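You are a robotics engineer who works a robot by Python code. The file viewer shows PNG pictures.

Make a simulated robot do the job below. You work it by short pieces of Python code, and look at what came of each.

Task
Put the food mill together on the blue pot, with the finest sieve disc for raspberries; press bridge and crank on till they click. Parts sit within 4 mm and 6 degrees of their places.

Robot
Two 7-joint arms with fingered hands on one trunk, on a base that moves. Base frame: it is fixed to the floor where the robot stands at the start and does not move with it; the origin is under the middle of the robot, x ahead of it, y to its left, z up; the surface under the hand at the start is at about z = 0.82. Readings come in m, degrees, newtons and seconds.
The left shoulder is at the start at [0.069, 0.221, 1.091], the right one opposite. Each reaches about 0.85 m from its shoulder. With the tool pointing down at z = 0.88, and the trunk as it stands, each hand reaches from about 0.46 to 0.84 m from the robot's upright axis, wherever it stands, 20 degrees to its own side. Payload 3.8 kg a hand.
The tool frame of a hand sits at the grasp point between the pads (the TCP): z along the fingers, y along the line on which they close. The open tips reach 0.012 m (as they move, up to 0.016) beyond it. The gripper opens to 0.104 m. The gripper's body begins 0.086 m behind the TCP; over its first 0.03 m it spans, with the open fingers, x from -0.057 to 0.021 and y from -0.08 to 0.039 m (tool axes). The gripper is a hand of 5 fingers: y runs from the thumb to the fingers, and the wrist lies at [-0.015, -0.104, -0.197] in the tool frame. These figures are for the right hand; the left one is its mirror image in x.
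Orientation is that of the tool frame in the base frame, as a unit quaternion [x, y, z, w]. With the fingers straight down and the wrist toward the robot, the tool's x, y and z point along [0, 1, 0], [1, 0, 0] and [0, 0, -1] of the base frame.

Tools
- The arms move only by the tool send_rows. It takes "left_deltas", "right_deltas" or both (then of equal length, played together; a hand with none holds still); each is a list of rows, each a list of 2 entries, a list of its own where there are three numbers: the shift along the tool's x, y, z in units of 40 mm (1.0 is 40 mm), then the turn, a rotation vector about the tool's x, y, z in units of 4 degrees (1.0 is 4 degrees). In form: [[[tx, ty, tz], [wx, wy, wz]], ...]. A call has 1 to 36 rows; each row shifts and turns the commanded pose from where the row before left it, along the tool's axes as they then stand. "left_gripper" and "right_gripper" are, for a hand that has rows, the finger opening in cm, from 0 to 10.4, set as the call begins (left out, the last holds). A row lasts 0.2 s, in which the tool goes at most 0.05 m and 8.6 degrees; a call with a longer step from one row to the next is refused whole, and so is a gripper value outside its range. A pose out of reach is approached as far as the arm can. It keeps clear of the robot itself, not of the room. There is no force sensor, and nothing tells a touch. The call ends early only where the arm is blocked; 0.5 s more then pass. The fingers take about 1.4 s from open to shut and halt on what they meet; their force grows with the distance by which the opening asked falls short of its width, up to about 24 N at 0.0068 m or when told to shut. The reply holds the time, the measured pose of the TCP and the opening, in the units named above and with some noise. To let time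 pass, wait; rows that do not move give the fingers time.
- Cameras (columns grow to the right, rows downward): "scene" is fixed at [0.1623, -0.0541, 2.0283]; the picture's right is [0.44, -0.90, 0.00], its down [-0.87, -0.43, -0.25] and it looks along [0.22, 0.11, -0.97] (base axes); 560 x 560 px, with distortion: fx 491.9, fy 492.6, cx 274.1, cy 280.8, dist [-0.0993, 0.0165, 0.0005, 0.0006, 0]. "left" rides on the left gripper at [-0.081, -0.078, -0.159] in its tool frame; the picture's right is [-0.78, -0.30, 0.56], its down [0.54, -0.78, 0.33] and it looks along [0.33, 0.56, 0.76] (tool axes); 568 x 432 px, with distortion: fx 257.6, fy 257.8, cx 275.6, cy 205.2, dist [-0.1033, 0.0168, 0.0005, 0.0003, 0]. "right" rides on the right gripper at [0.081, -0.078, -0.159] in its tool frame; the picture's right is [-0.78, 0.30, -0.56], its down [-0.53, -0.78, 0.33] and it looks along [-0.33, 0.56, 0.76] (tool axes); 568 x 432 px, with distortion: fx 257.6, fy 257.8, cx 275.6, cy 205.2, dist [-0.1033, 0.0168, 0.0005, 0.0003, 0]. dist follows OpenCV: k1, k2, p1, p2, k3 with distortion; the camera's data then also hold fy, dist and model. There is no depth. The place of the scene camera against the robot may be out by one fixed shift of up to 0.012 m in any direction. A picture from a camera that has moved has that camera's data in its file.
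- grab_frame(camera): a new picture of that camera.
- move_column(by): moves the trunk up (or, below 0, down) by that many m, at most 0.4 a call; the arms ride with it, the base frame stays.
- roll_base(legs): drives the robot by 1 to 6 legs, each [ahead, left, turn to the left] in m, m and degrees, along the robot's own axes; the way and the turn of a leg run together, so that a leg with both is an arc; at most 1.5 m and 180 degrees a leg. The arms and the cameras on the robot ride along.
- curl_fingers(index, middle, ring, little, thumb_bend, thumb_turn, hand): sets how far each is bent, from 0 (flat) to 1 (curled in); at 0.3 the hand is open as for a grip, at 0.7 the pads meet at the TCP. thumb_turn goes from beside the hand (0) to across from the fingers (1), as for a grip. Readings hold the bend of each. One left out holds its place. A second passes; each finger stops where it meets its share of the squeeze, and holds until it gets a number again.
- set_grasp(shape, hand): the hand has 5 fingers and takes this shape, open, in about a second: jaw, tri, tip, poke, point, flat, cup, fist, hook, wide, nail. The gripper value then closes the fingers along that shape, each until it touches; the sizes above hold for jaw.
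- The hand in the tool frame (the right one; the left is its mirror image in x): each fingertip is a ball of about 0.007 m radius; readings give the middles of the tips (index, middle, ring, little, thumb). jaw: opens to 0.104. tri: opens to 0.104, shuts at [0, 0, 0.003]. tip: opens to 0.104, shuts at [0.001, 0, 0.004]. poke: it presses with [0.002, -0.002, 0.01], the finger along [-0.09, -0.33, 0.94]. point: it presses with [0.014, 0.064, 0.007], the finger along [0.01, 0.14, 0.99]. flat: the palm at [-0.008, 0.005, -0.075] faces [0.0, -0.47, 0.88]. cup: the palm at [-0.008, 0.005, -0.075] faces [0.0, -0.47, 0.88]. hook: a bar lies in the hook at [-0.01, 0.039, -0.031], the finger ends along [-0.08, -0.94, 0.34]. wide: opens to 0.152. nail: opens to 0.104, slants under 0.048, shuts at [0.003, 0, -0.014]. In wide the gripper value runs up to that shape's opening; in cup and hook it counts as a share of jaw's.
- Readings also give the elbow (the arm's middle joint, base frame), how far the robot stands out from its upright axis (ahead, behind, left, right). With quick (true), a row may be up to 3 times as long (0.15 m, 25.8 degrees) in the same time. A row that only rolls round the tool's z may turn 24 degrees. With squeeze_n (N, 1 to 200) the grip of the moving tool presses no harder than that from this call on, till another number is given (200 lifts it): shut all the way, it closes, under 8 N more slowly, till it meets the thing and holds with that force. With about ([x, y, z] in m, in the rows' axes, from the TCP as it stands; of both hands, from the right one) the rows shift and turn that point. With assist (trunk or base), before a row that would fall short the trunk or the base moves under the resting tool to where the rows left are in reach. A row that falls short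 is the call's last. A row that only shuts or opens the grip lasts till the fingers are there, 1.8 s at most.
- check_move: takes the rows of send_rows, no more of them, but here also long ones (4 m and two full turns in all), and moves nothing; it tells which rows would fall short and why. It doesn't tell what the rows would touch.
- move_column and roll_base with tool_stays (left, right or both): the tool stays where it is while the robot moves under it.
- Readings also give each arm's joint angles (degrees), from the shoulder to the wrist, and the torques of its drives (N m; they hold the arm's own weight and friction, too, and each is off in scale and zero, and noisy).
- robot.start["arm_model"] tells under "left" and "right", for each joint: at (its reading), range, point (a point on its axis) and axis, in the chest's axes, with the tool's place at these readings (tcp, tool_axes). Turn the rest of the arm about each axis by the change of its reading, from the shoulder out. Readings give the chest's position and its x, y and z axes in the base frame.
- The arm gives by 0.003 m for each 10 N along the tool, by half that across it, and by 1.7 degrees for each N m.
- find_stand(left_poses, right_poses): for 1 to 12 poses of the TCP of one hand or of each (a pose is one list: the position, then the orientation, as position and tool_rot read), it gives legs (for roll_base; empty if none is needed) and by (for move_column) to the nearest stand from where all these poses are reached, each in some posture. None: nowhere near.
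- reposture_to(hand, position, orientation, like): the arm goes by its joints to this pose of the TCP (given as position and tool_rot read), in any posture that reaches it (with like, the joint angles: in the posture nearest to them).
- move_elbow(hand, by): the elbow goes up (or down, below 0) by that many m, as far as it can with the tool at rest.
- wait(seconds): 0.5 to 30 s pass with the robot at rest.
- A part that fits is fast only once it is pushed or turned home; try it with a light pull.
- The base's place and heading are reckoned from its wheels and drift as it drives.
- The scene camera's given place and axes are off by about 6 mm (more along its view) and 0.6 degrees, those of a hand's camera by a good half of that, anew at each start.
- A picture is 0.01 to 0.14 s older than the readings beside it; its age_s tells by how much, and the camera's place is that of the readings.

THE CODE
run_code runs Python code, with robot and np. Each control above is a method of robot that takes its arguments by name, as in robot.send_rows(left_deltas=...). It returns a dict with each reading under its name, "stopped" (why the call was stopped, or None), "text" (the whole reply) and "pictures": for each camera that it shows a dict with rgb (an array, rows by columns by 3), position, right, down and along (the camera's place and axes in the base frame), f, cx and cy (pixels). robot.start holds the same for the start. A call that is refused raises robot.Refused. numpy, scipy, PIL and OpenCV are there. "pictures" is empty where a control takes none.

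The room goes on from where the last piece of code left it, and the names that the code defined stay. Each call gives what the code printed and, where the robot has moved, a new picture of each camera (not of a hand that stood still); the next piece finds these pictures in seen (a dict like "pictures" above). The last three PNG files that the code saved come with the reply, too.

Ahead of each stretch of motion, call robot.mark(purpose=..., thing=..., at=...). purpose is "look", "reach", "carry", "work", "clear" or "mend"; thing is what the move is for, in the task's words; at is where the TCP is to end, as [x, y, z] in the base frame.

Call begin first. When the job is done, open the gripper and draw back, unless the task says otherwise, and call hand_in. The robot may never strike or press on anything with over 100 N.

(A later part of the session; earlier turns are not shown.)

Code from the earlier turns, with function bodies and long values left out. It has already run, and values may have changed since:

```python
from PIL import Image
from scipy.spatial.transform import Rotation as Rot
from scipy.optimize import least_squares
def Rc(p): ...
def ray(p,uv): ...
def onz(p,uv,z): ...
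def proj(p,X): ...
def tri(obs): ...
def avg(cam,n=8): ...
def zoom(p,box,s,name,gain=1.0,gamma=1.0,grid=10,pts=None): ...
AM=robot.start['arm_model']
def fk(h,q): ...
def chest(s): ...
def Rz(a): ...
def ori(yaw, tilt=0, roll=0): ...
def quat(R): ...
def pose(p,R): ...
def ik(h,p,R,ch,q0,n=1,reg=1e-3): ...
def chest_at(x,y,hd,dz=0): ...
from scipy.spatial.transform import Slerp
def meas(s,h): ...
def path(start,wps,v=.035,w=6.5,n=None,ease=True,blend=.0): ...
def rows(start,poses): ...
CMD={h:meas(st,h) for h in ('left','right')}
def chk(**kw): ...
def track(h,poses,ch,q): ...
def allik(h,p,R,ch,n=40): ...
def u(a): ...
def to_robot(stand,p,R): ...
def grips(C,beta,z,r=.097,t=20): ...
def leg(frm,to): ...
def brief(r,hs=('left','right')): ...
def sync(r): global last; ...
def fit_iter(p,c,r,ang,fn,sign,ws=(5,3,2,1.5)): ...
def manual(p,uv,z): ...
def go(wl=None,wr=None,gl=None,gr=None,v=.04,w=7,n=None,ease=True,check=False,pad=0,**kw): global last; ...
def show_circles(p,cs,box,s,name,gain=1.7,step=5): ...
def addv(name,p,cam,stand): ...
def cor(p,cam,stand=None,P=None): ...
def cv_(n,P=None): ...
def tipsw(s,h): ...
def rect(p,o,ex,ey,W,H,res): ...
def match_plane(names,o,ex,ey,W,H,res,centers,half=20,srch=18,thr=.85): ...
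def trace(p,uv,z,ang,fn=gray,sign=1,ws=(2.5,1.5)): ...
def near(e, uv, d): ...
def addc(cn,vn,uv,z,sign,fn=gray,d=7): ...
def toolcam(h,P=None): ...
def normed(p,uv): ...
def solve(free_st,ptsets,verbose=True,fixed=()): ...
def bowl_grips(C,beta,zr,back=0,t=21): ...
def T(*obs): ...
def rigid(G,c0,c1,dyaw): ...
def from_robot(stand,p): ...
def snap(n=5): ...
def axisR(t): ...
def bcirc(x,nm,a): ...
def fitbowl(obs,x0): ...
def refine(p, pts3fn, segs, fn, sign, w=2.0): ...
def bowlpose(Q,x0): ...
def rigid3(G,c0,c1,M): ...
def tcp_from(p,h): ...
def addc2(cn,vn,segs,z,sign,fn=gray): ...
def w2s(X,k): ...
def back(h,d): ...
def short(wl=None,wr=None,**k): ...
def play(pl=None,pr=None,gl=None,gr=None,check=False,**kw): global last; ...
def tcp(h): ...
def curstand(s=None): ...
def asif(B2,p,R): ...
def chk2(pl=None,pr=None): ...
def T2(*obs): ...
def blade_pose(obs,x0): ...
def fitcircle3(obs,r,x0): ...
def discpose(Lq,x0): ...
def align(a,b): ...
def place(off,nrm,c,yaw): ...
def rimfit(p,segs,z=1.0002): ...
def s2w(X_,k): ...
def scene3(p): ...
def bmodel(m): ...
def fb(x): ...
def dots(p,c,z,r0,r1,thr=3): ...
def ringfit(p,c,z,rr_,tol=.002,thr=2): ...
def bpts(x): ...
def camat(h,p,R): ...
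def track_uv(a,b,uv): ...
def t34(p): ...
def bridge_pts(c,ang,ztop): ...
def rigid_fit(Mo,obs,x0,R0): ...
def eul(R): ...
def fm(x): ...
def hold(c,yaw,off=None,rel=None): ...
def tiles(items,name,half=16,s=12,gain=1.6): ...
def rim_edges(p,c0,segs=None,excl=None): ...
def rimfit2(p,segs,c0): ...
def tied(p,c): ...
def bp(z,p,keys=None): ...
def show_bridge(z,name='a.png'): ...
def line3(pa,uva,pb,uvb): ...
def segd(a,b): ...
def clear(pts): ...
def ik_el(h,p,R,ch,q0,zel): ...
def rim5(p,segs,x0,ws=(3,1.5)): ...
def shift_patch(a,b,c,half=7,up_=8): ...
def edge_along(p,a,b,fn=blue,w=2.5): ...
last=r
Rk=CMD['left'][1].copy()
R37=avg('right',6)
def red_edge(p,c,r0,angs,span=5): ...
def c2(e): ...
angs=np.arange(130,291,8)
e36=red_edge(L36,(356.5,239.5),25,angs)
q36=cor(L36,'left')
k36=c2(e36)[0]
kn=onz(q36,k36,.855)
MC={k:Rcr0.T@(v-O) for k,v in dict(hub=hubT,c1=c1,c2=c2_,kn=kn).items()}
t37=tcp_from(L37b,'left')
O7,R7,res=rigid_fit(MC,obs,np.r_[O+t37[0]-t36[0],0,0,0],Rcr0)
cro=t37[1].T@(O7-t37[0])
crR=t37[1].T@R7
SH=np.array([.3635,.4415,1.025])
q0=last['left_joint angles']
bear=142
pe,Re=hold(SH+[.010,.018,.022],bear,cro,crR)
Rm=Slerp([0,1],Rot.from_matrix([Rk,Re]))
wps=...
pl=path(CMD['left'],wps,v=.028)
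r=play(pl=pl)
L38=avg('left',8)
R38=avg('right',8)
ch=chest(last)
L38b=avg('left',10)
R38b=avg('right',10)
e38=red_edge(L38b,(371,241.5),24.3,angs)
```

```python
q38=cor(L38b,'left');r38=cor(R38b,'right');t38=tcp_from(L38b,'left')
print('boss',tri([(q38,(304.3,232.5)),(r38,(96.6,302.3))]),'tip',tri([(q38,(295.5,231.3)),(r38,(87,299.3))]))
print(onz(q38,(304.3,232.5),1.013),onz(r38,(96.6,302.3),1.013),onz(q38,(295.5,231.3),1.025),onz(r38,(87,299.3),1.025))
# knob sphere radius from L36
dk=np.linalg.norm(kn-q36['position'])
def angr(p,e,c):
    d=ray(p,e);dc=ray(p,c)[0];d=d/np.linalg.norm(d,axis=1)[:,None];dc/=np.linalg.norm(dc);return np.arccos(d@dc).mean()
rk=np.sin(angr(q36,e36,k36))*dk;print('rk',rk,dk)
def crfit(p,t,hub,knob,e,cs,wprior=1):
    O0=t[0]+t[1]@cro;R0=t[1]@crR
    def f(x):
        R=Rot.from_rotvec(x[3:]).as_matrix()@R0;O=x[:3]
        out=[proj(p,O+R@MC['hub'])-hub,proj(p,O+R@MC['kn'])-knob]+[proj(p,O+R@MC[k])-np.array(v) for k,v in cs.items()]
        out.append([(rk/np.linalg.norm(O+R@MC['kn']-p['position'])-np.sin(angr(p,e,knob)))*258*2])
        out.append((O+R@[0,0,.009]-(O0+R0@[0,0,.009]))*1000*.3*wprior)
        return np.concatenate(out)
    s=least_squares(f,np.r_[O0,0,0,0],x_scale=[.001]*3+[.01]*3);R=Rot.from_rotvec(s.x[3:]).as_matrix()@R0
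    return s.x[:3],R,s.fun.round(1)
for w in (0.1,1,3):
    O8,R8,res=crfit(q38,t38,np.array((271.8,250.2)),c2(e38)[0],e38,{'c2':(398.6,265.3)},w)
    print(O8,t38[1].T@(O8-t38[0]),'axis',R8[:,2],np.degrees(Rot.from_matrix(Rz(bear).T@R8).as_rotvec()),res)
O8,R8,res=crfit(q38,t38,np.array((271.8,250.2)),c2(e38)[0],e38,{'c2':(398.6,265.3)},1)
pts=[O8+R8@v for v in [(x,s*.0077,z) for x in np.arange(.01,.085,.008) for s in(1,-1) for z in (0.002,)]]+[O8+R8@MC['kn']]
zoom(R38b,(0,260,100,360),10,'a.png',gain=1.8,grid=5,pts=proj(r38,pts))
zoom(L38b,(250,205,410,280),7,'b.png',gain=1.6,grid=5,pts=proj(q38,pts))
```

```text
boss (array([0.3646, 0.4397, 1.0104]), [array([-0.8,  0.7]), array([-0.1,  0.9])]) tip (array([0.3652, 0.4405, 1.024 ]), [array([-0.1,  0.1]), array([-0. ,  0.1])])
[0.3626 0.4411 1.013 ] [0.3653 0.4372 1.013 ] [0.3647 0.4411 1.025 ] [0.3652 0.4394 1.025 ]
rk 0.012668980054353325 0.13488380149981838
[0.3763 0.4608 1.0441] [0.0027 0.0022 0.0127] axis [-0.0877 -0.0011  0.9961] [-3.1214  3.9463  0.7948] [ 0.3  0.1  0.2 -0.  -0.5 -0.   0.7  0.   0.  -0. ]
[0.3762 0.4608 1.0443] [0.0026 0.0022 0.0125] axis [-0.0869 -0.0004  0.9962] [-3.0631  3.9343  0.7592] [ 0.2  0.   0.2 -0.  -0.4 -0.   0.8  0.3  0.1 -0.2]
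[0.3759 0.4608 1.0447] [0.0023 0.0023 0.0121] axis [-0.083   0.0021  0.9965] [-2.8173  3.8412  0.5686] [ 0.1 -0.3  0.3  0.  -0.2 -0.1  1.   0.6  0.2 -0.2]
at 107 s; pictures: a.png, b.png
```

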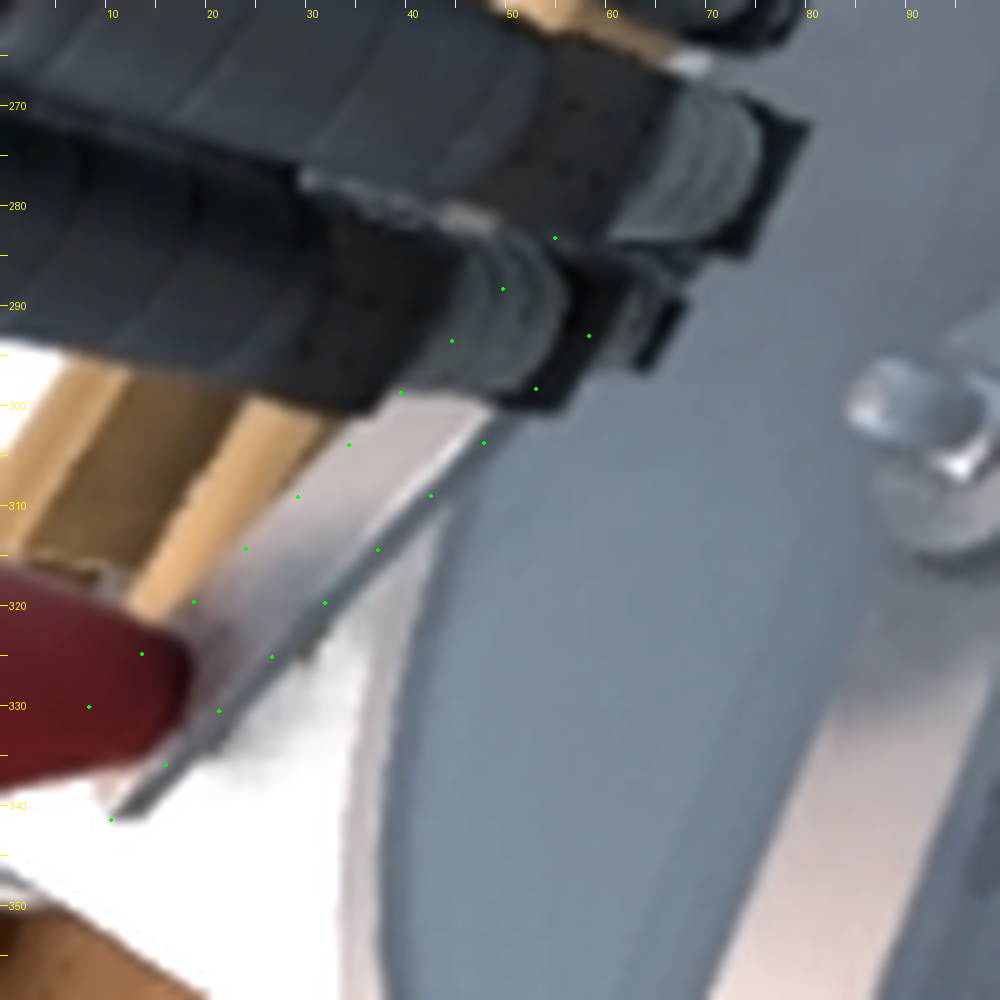

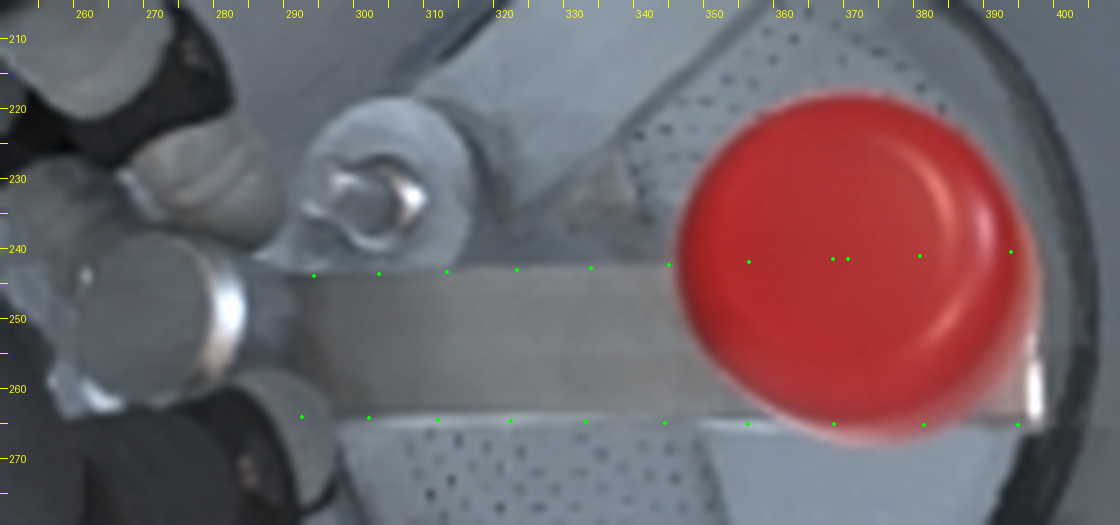

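```python
cro=t38[1].T@(O8-t38[0]);crR=t38[1].T@R8
SH=np.array([.3650,.4407,1.024])
def cmd_for(pt,Rt,t):
    # command so that the measured tool pose t becomes (pt,Rt)
    return CMD['left'][0]+(pt-t[0]),Rt@t[1].T@CMD['left'][1]
pt,Rt=hold(SH+[0,0,.004],bear,cro,crR)
pc,Rc_=cmd_for(pt,Rt,t38)
print(pc,CMD['left'][0]-t38[0])
pl=path(CMD['left'],[(pc+[.001,.002,.009],Rc_),(pc,Rc_)],v=.009,w=2.5)
robot.mark(purpose='carry',thing='crank',at=[float(x) for x in pc])
r=play(pl=pl)
print(r['left_fingertips'],r['left_joint torques'])
L39=avg('left',10);R39=avg('right',10)
zoom(L39,(250,205,410,280),7,'a.png',gain=1.6,grid=5)
zoom(R39,(20,260,120,360),10,'b.png',gain=1.8,grid=5)
e39=red_edge(L39,(371,241.5),24.0,angs);print(c2(e39))
```

```text
[0.3622 0.4421 1.0427] [-0.0009 -0.0011  0.0021]
t 108.3 stopped None base [-0.0221, 0.3908, -24.3] chest [0.0087, 0.3806, 1.0981]
left [0.3632 0.443  1.0407] err mm [ 1.   0.9 -2. ] deg [0.1 0.  0.2] open 0.0132 q [146.4, 88.9, -104.4, 132.3, 130.1, -78.9, -26.2] elbow [0.2786, 0.822, 1.1104]
[[-0.0061, 0.0119, 0.0029], [0.0121, 0.0138, 0.0042], [0.0286, 0.0093, 0.0008], [0.0416, 0.0108, -0.0118], [0.0004, -0.0145, 0.0024]] [4.93, -5.37, 5.99, -2.64, 0.37, 0.77, -0.1]
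(array([370.2941, 239.3374]), np.float64(23.60559347783428))
at 108 s; pictures: scene, left, a.png, b.png
```

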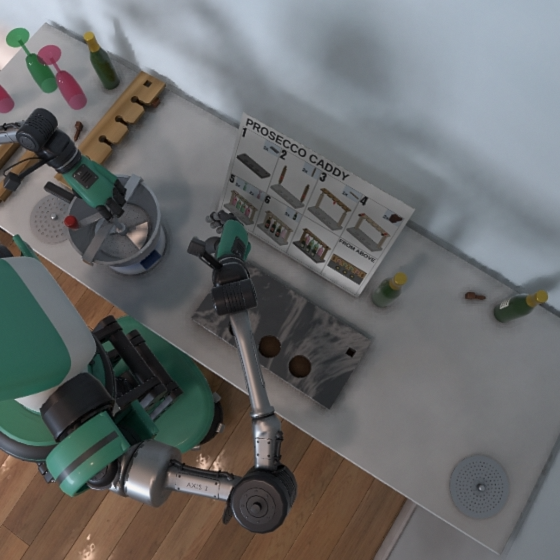

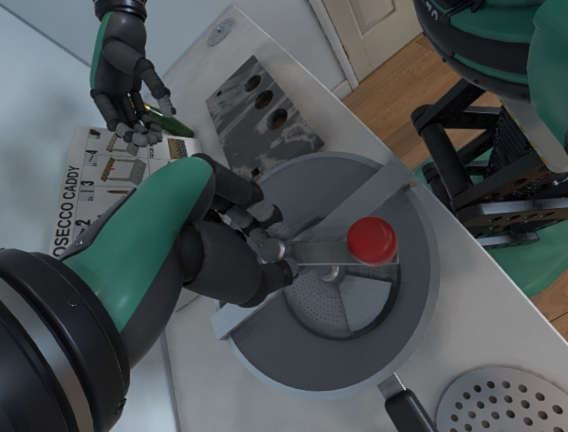

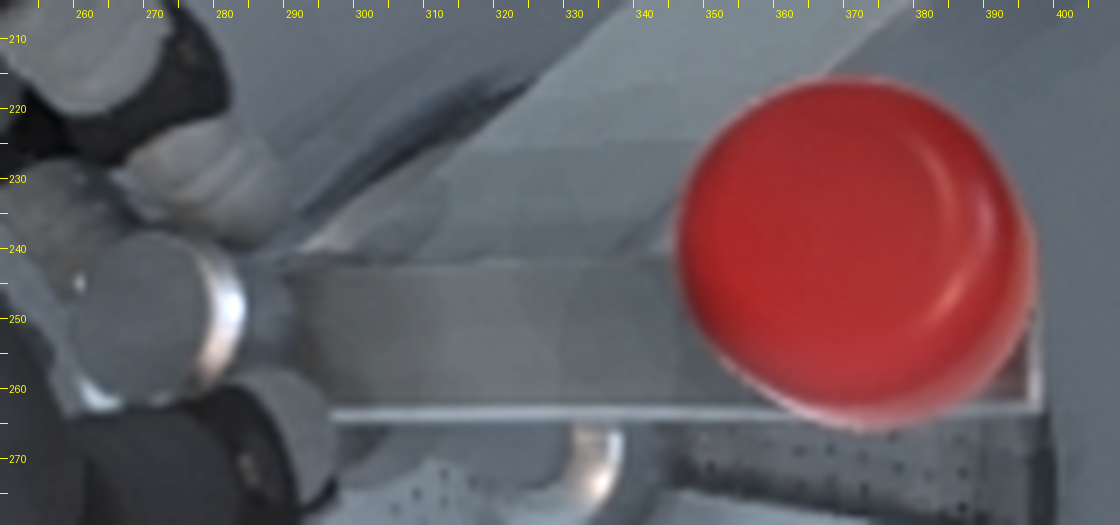

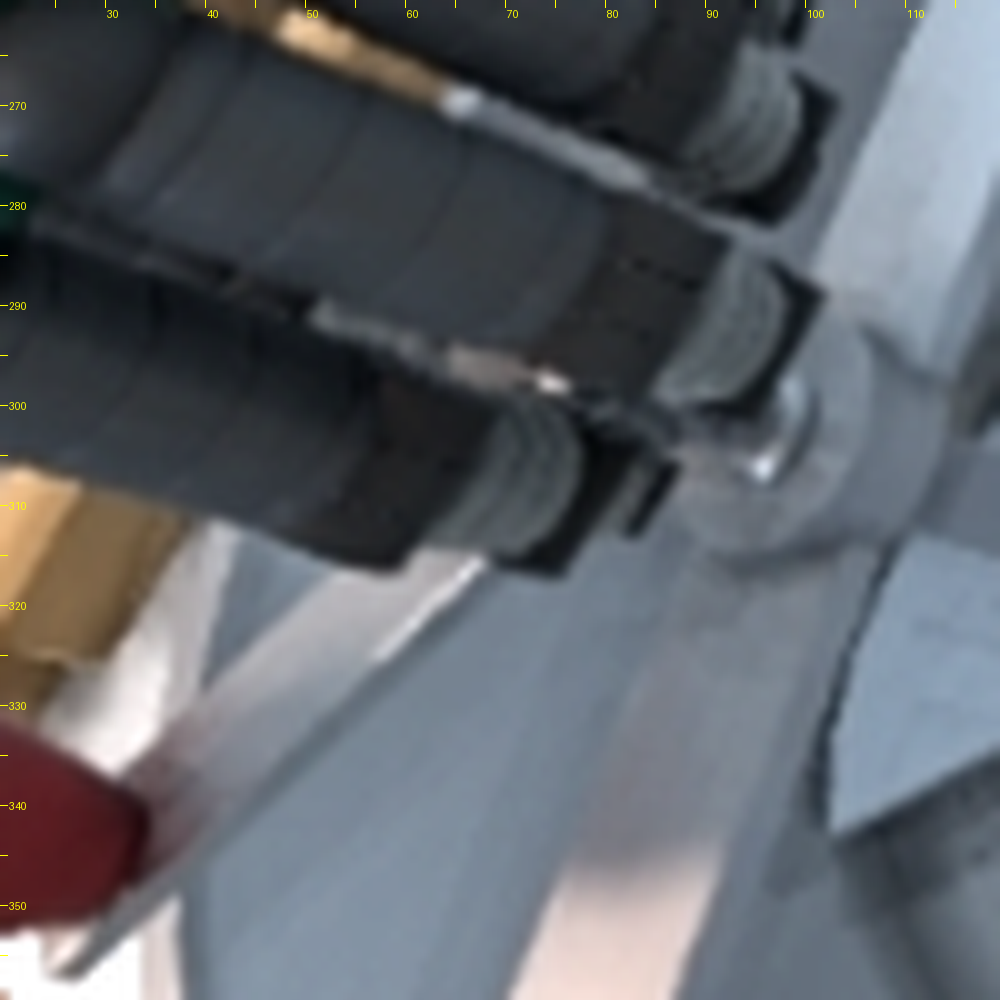

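```python
q39=cor(L39,'left');r39=cor(R39,'right');t39=tcp_from(L39,'left')
O9,R9,res=crfit(q39,t39,np.array((271.7,250.1)),c2(e39)[0],e39,{'c2':(398.5,263.4)},1)
print(O9,(O9-SH)*1000,t39[1].T@(O9-t39[0]),'axis',R9[:,2],np.degrees(Rot.from_matrix(Rz(bear).T@R9).as_rotvec()),res)
pts=[O9+R9@v for v in [(x,s*.0077,z) for x in np.arange(.012,.085,.008) for s in(1,-1) for z in (0.002,)]]+[O9+R9@MC['kn']]
hubc=[O9+R9@[.0105*np.cos(a),.0105*np.sin(a),0] for a in np.radians(np.arange(0,360,20))]
zoom(R39,(20,260,120,360),10,'a.png',gain=1.8,grid=5,pts=proj(r39,pts+hubc+[SH]))
boss=[SH+[.0135*np.cos(a),.0135*np.sin(a),-.012] for a in np.radians(np.arange(0,360,20))]
zoom(L39,(250,215,350,285),11,'b.png',gain=1.8,grid=5,pts=proj(q39,boss+[SH,SH-[0,0,.05],SH-[0,0,.07]]))
zoom(L38b,(250,205,350,275),11,'c.png',gain=1.8,grid=5,pts=proj(q38,boss+[SH]))
```

```text
[0.3644 0.4422 1.0285] [-0.6168  1.5198  4.5117] [0.0027 0.0022 0.0126] axis [ 0.0031 -0.0025  1.    ] [-0.0053 -0.2296  0.7842] [ 0.3  0.1  0.2 -0.  -0.4 -0.   0.7  0.  -0.  -0. ]
at 108 s; pictures: a.png, b.png, c.png
```

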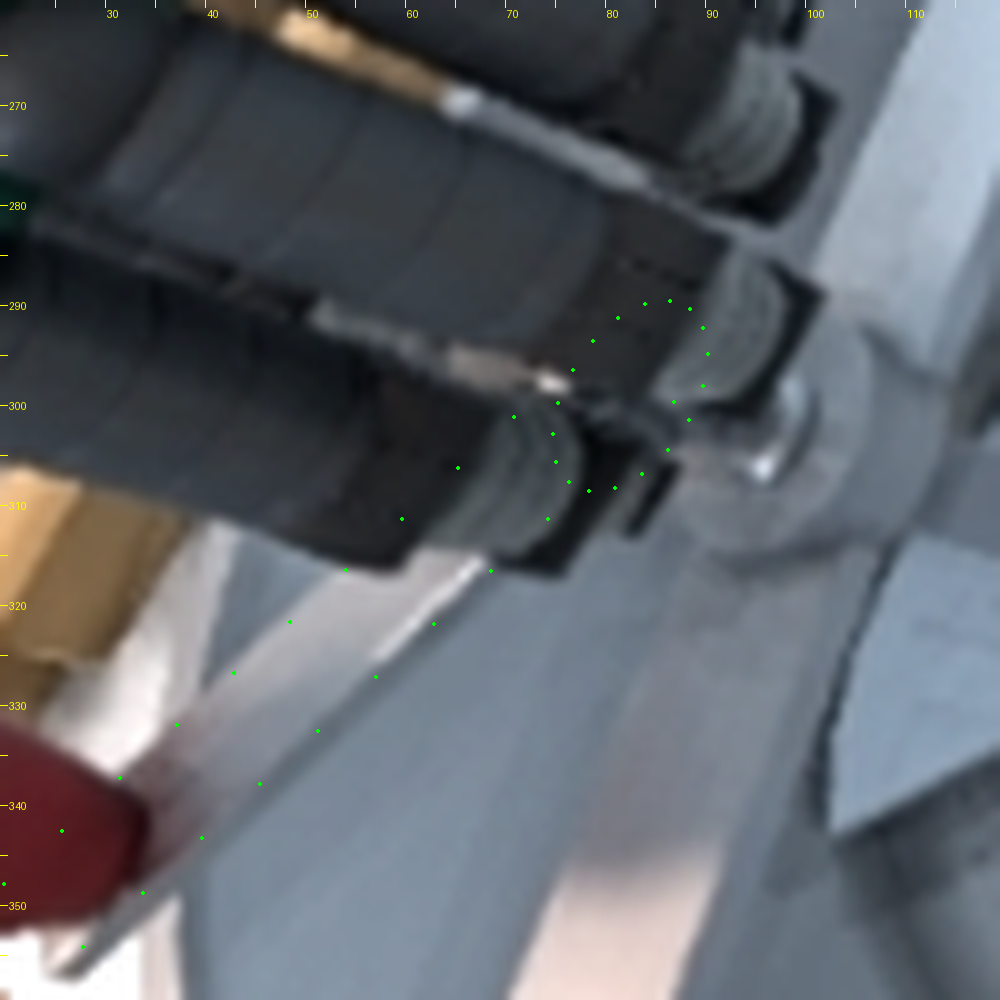

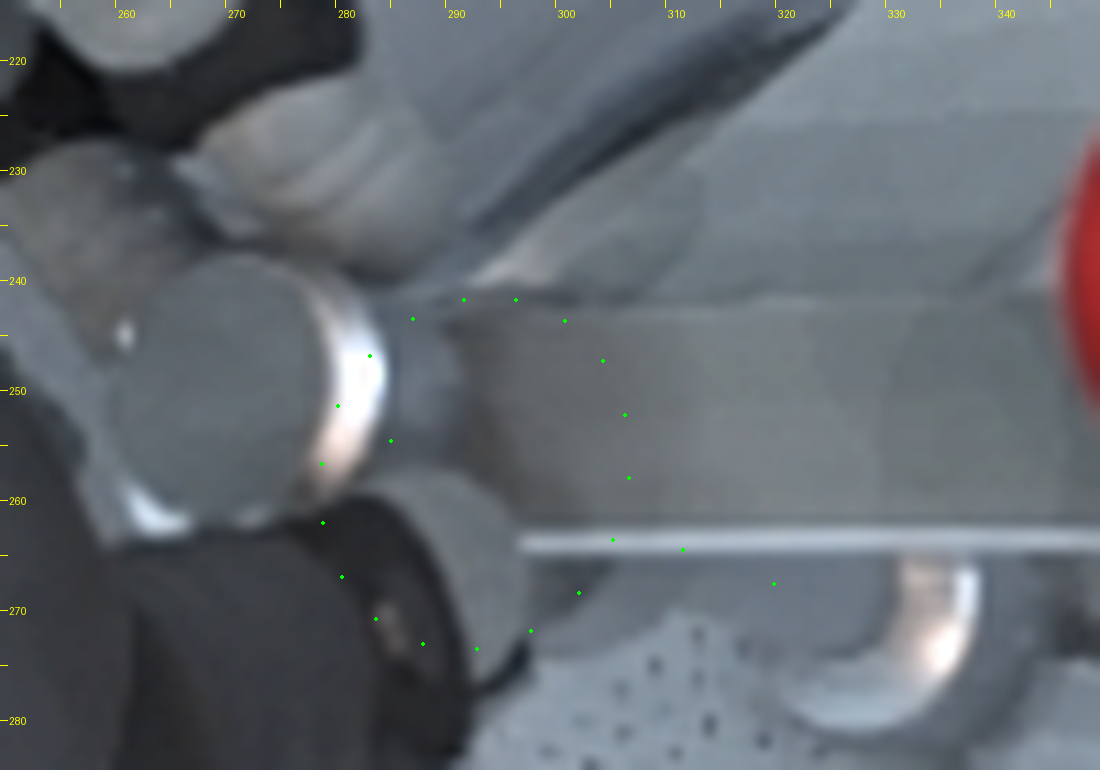

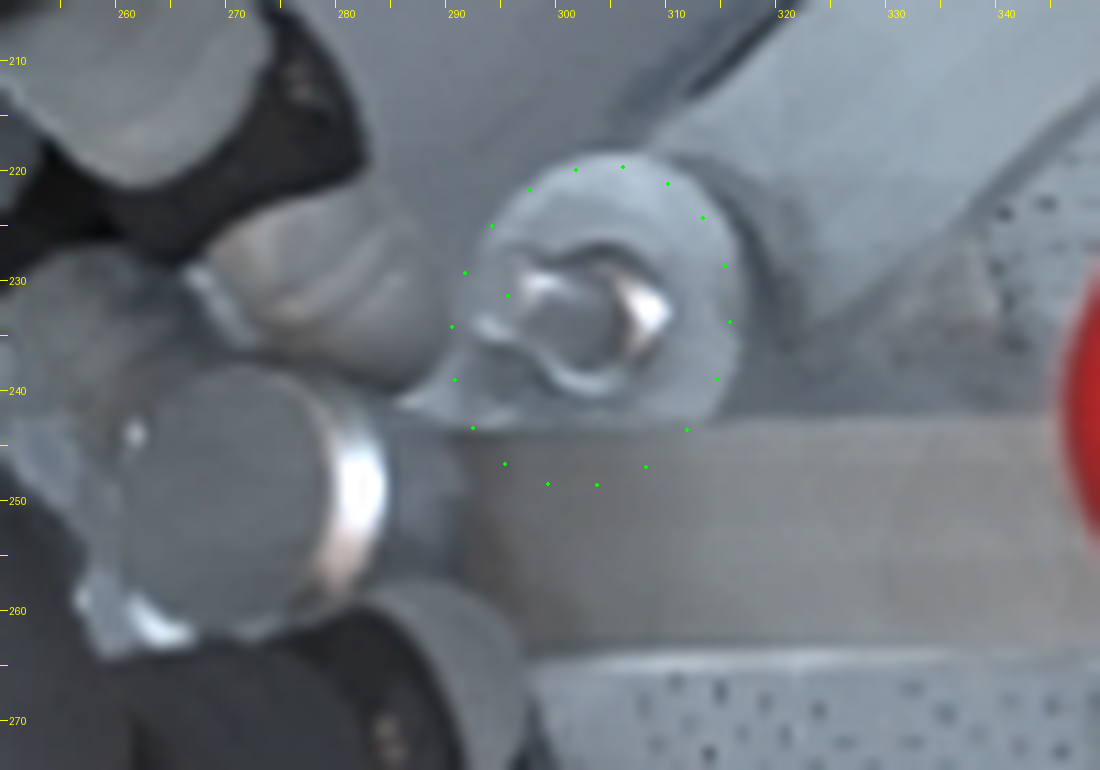

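```python
pc,Rc_=CMD['left']
p1=pc+[.0006,-.0014,-.002]
pl=[(p1,Rc_),(p1+[0,0,-.003],Rc_),(p1+[0,0,-.006],Rc_),(p1+[0,0,-.009],Rc_),(p1+[0,0,-.011],Rc_)]
robot.mark(purpose='carry',thing='crank',at=[float(x) for x in pl[-1][0]])
r=play(pl=pl)
print(r['left_fingertips'],r['left_joint torques'])
def look(tag):
    L=avg('left',8);R=avg('right',8)
    zoom(L,(250,205,410,280),7,'a.png',gain=1.6,grid=5)
    zoom(R,(20,260,120,360),10,'b.png',gain=1.8,grid=5)
    e=red_edge(L,(371,240),24.0,angs,6);t=tcp_from(L,'left');print(c2(e),t[0],(t[0]-CMD['left'][0])*1000)
    return L,R,e,t
L40,R40,e40,t40=look(40)
```

```text
t 109.8 stopped None base [-0.0221, 0.3907, -24.3] chest [0.0082, 0.3804, 1.0981]
left [0.3618 0.4428 1.0286] err mm [-1.   2.1 -1.1] deg [-0.1  0.   0.1] open 0.014 q [145.0, 89.8, -105.0, 133.4, 128.7, -77.7, -26.9] elbow [0.2767, 0.8228, 1.1028]
[[-0.0061, 0.0119, 0.0029], [0.011, 0.0143, 0.0024], [0.0286, 0.0093, 0.0008], [0.0416, 0.0108, -0.0118], [0.0004, -0.0145, 0.0024]] [4.24, -5.73, 6.13, -2.45, -0.12, 0.84, -0.1]
(array([370.0325, 240.0398]), np.float64(23.73098516992159)) [0.3624 0.4426 1.0281] [-0.4194  1.8667 -1.5276]
at 110 s; pictures: scene, left, a.png, b.png
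```

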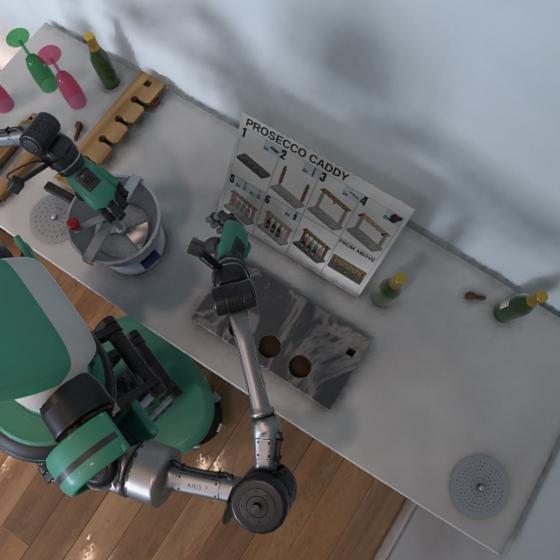

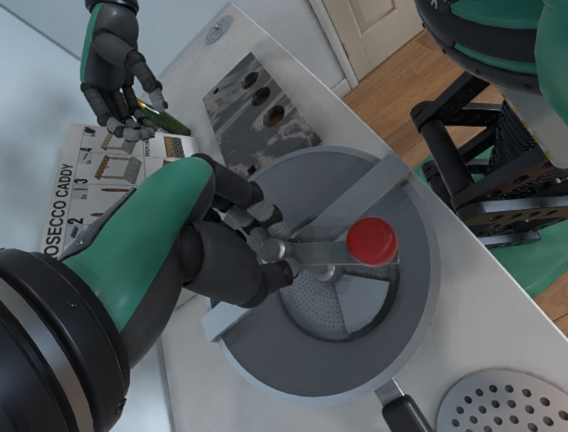

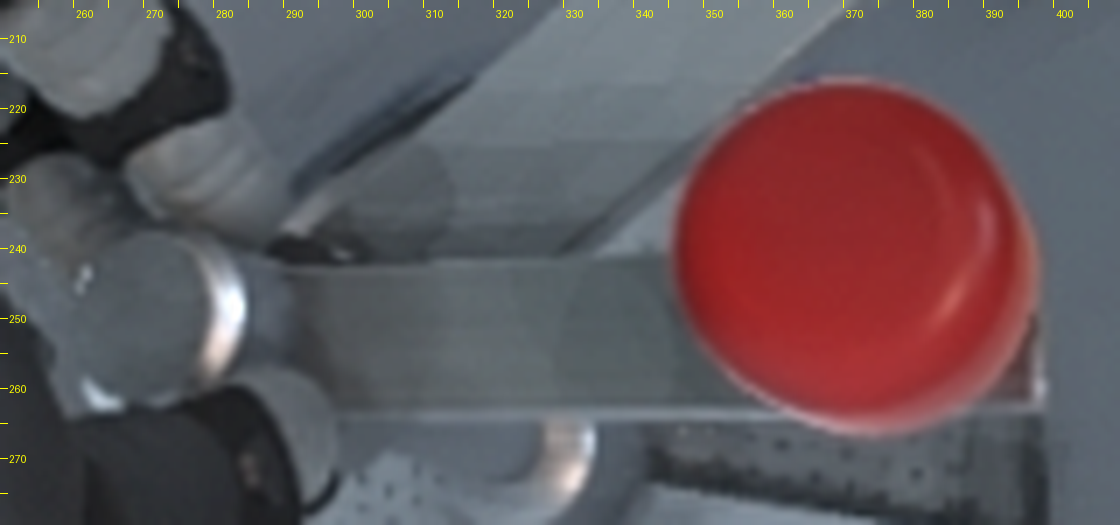

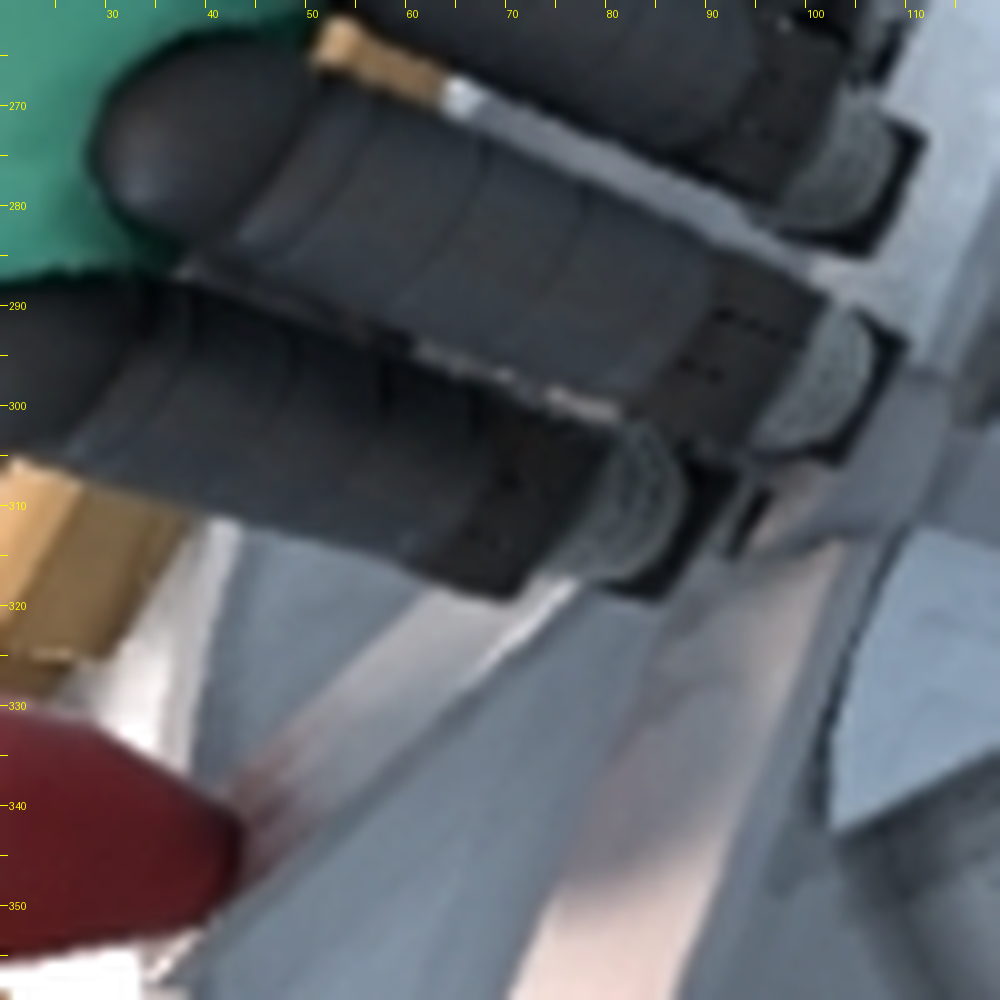

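```python
pc,Rc_=CMD['left']
pl=[(pc+[0,0,-d],Rc_) for d in (.0025,.005,.007,.009)]
robot.mark(purpose='work',thing='crank',at=[float(x) for x in pl[-1][0]])
r=play(pl=pl)
print(r['left_fingertips'],r['left_joint torques'])
L41,R41,e41,t41=look(41)
```

```text
t 111.0 stopped None base [-0.0221, 0.3908, -24.3] chest [0.0069, 0.3805, 1.0984]
left [0.3627 0.4421 1.0243] err mm [-0.1  1.4  3.6] deg [-0.3 -0.1  0.2] open 0.0137 q [144.2, 90.4, -105.0, 134.0, 128.0, -77.1, -27.2] elbow [0.2758, 0.8228, 1.1072]
[[-0.0061, 0.0119, 0.0029], [0.0126, 0.0144, 0.0034], [0.0286, 0.0093, 0.0008], [0.0416, 0.0108, -0.0118], [-0.0002, -0.0139, 0.0032]] [1.59, -6.37, 3.54, -1.25, -0.65, -0.06, -0.21]
(array([368.5511, 235.8223]), np.float64(24.052957617177253)) [0.3624 0.4422 1.0243] [-0.3961  1.4767  3.6591]
at 111 s; pictures: scene, left, a.png, b.png
```

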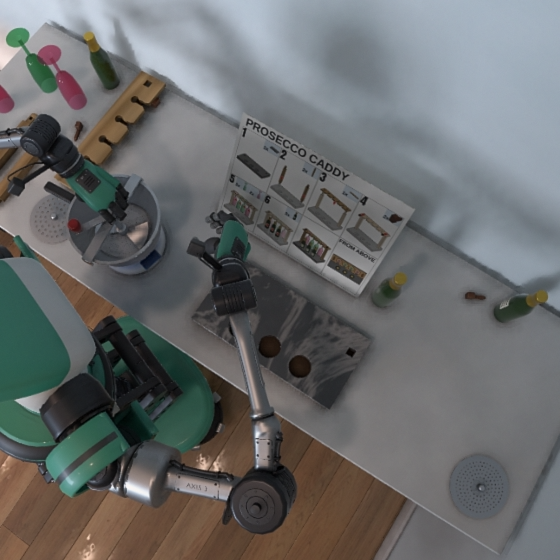

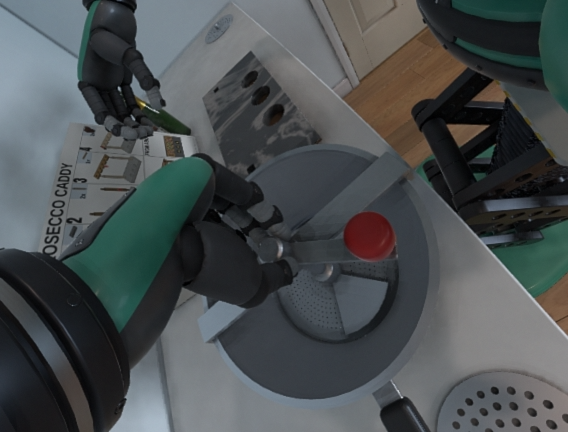

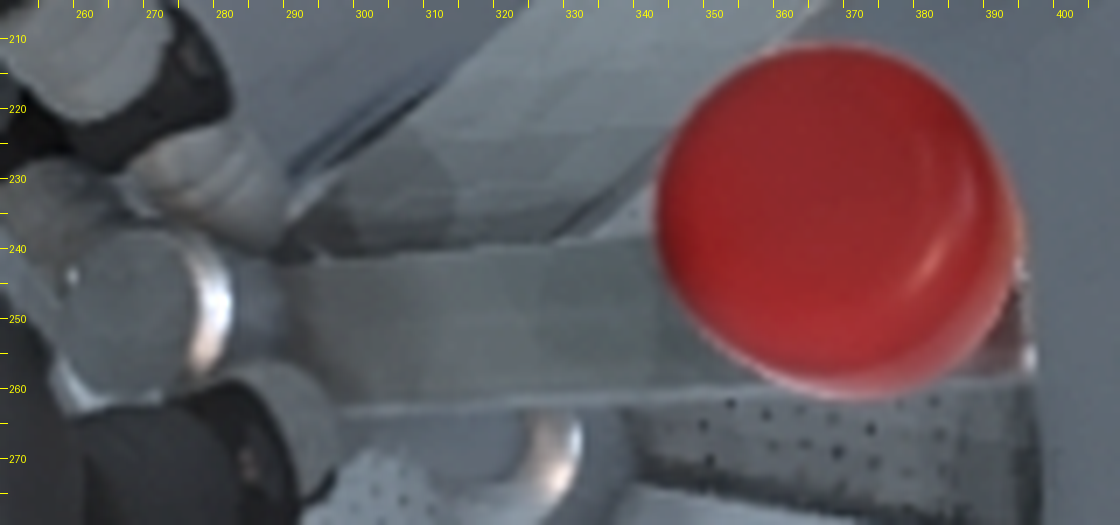

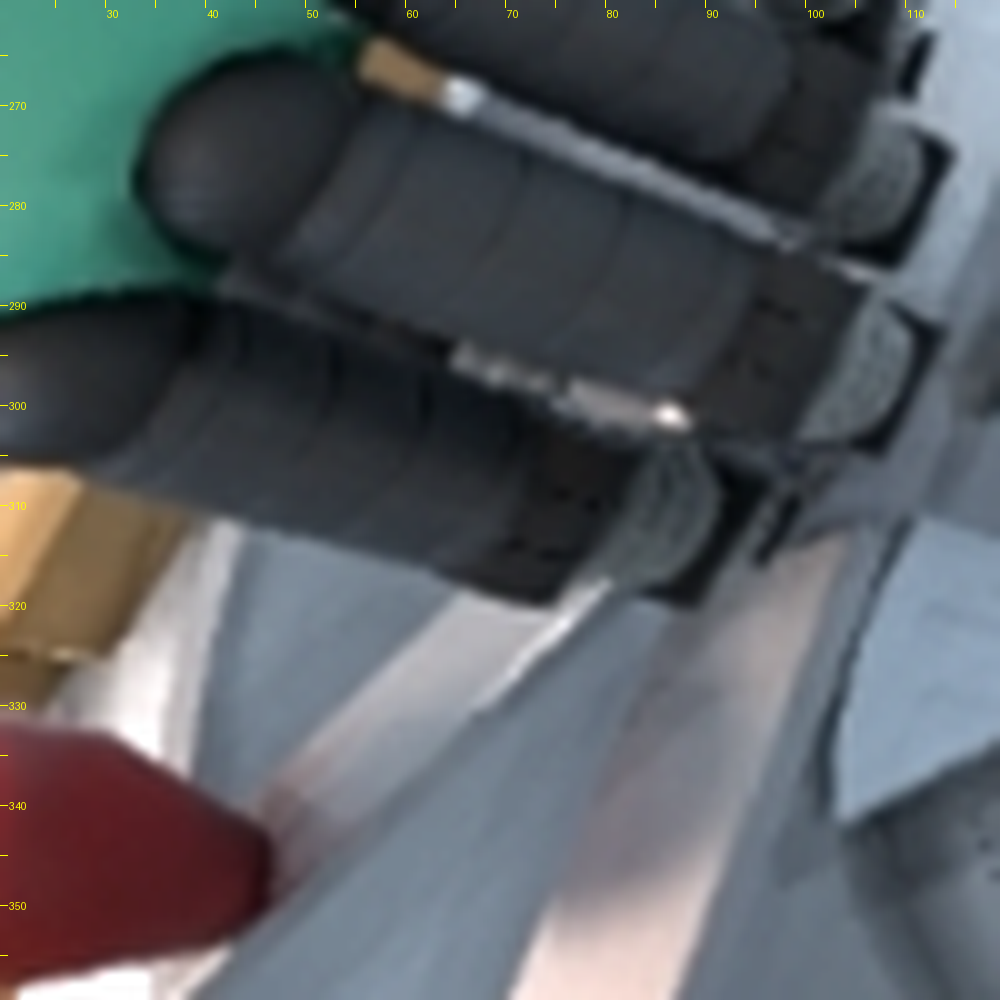

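```python
pc,Rc_=CMD['left']
pl=[(pc+[0,0,-d],Rc_) for d in (.002,.004,.006)]
robot.mark(purpose='work',thing='crank',at=[float(x) for x in pl[-1][0]])
r=play(pl=pl)
print(r['left_fingertips'],r['left_joint torques'])
L42,R42,e42,t42=look(42)
```

```text
t 112.1 stopped None base [-0.0221, 0.3908, -24.3] chest [0.0055, 0.3803, 1.0984]
left [0.3623 0.4433 1.0228] err mm [-0.5  2.6  8.1] deg [-0.4 -0.4  0.1] open 0.015 q [143.8, 90.6, -105.0, 134.2, 127.7, -76.9, -27.5] elbow [0.2766, 0.8243, 1.1016]
[[-0.0061, 0.0119, 0.0029], [0.0113, 0.0149, 0.0035], [0.0286, 0.0093, 0.0008], [0.0416, 0.0108, -0.0118], [-0.0004, -0.0129, 0.0018]] [-0.84, -5.55, 0.35, 0.47, -1.33, -0.66, -0.35]
(array([368.5791, 235.1862]), np.float64(23.998528546634073)) [0.3625 0.4435 1.0225] [-0.2616  2.8243  7.8021]
at 112 s; pictures: scene, a.png, b.png
```

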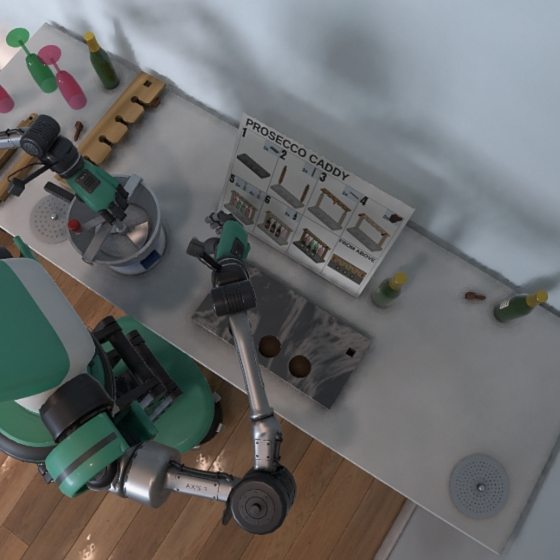

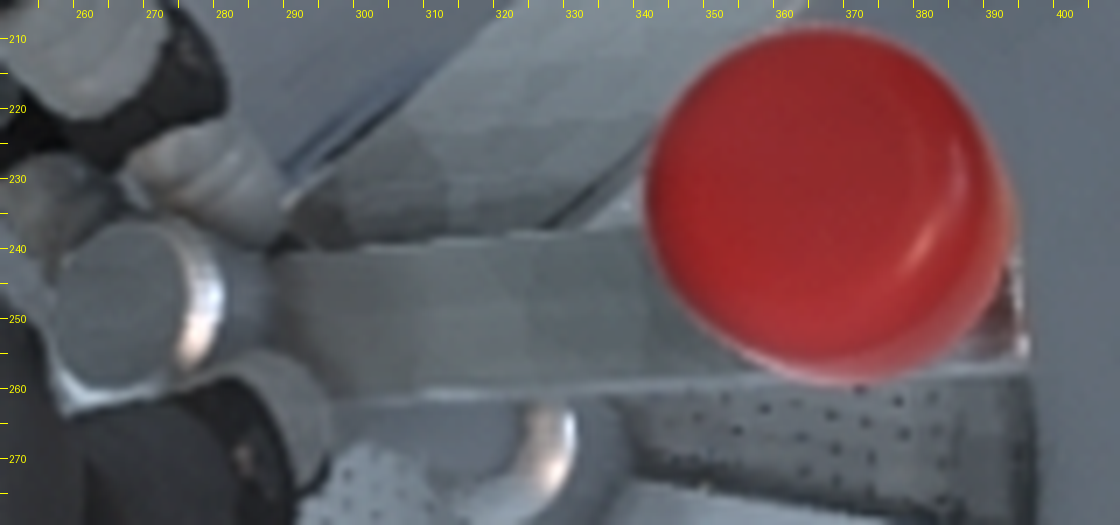

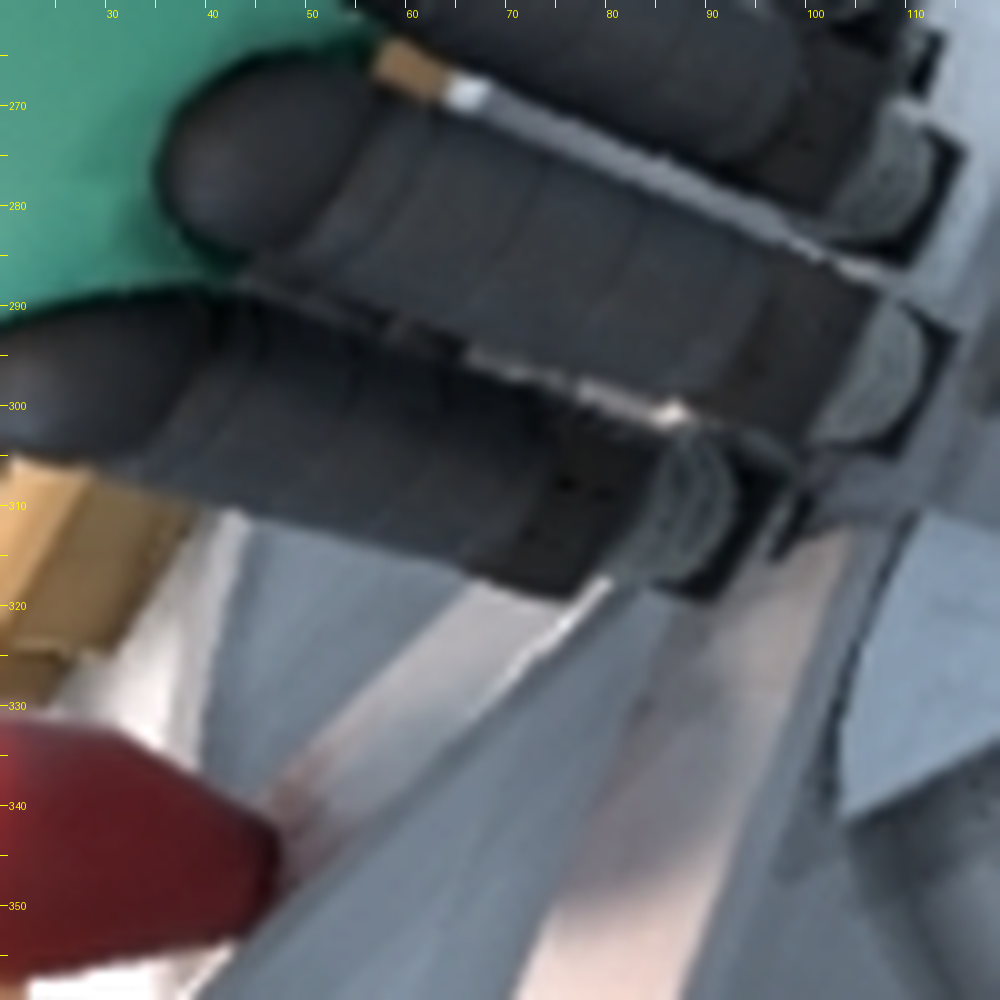

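```python
def jac(h,q,ch):
    m=AM[h];R=np.eye(3);t=np.zeros(3);P=[];A=[]
    for i in range(7):
        p=np.array(m['point'][i]);a=np.array(m['axis'][i]);a=a/np.linalg.norm(a)
        P.append(R@p+t);A.append(R@a)
        Ri=Rot.from_rotvec(a*np.radians(q[i]-m['at'][i])).as_matrix()
        t=t+R@(p-Ri@p);R=R@Ri
    e=R@np.array(m['tcp'])+t
    return np.array([ch[1]@np.cross(A[i],e-P[i]) for i in range(7)])
ch=chest(last);J=jac('left',last['left_joint angles'],ch)
tau0=np.array([4.5,-5.7,6.0,-2.6,.2,.78,-.1])
W=np.array([1/.7,1/.7,1/.4,1/.3,1/.15,1/.12,1/.08])
def force(tau): return np.linalg.lstsq(J*W[:,None],(np.array(tau)-tau0)*W,rcond=None)[0].round(1)
print(J.round(3))
print(force([1.59,-6.37,3.54,-1.25,-0.65,-0.06,-0.21]),force(last['left_joint torques']))
e42=red_edge(L42,(366.5,233),24.3,angs,5)
for L,t,e,hub,cc in ((L40,t40,e40,(271.8,250),(398.8,263.5)),(L41,t41,e41,(269.8,249.8),(397.3,258.5)),(L42,t42,e42,(268.4,248.8),(396.3,256.5))):
    O_,R_,res=crfit(cor(L,'left'),t,np.array(hub),c2(e)[0],e,{'c2':cc},.2)
    print(O_,R_[:,2],np.degrees(Rot.from_matrix(Rz(bear).T@R_).as_rotvec()).round(1),res)
    print('  ray at shaft xy: ',[onz(cor(L,'left'),hub,z) for z in (1.029,1.032)])
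```

```text
[[ 0.062 -0.028  0.26 ]
 [ 0.073  0.129  0.013]
 [ 0.063 -0.026  0.26 ]
 [-0.324 -0.046 -0.141]
 [-0.209 -0.048  0.064]
 [ 0.071 -0.194  0.085]
 [-0.037 -0.006  0.01 ]]
[  0.6  -0.1 -10.6] [  0.9  -1.9 -22.2]
[0.3639 0.44   1.0155] [0.0177 0.0044 0.9998] [ 0.8 -0.6  0.3] [ 0.3  0.1  0.2 -0.  -0.5 -0.   0.7 -0.  -0.  -0. ]
  ray at shaft xy:  [array([0.3656, 0.438 , 1.029 ]), array([0.3644, 0.4398, 1.032 ])]
[0.3644 0.4392 1.0139] [0.0194 0.0277 0.9994] [1.9 0.1 2.3] [ 0.1  0.   0.1 -0.  -0.2 -0.   0.2  0.  -0.   0.1]
  ray at shaft xy:  [array([0.3654, 0.4387, 1.029 ]), array([0.3641, 0.4405, 1.032 ])]
[0.3647 0.4401 1.0132] [0.0154 0.0096 0.9998] [ 1.  -0.4  2.8] [ 0.2  0.   0.1 -0.  -0.3 -0.   0.4  0.  -0.   0.2]
  ray at shaft xy:  [array([0.3653, 0.4397, 1.029 ]), array([0.364 , 0.4416, 1.032 ])]
at 112 s; pictures: none, as the robot has not moved
```

```python
pc,Rc_=CMD['left'];print(pc)
pl=[(pc+[0,0,d],Rc_) for d in (-.002,-.0035,-.0035,0,.005,.010,.013,.016)]
robot.mark(purpose='work',thing='crank',at=[float(x) for x in pl[-1][0]])
r=play(pl=pl)
print(r['left_fingertips'],r['left_joint torques'],force(r['left_joint torques']))
L43,R43,e43,t43=look(43)
im=np.hstack([R40['rgb'][220:400,70:250],R42['rgb'][220:400,70:250],R43['rgb'][220:400,70:250]])
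d=np.clip(np.abs(R43['rgb'].astype(int)-R40['rgb'])*6,0,255).astype(np.uint8)[220:400,70:250]
im=np.vstack([np.hstack([R40['rgb'][220:400,70:250],R43['rgb'][220:400,70:250]]),np.hstack([R42['rgb'][220:400,70:250],d])])
Image.fromarray(np.clip(im*1.5,0,255).astype(np.uint8)).resize((1260,1260),Image.LANCZOS).save('c.png')
```

```text
[0.3628 0.4407 1.0147]
t 114.2 stopped None base [-0.0221, 0.3908, -24.3] chest [0.0079, 0.381, 1.0993]
left [0.3635 0.4419 1.0286] err mm [ 0.7  1.2 -2.1] deg [0.1 0.1 0. ] open 0.0119 q [143.8, 89.6, -103.7, 133.4, 128.8, -77.6, -26.7] elbow [0.279, 0.822, 1.1043]
[[-0.0059, 0.0129, 0.0029], [0.0123, 0.0147, 0.0048], [0.0286, 0.0093, 0.0008], [0.0416, 0.0108, -0.0118], [-0.0024, -0.0124, 0.0016]] [5.28, -6.0, 6.62, -2.91, 0.26, 1.11, -0.11] [ 0.4 -0.7  2. ]
(array([363.4673, 234.3988]), np.float64(17.58604309873073)) [0.3627 0.4436 1.0293] [-0.0976  2.8705 -1.3945]
at 114 s; pictures: scene, left, a.png, b.png, c.png
```

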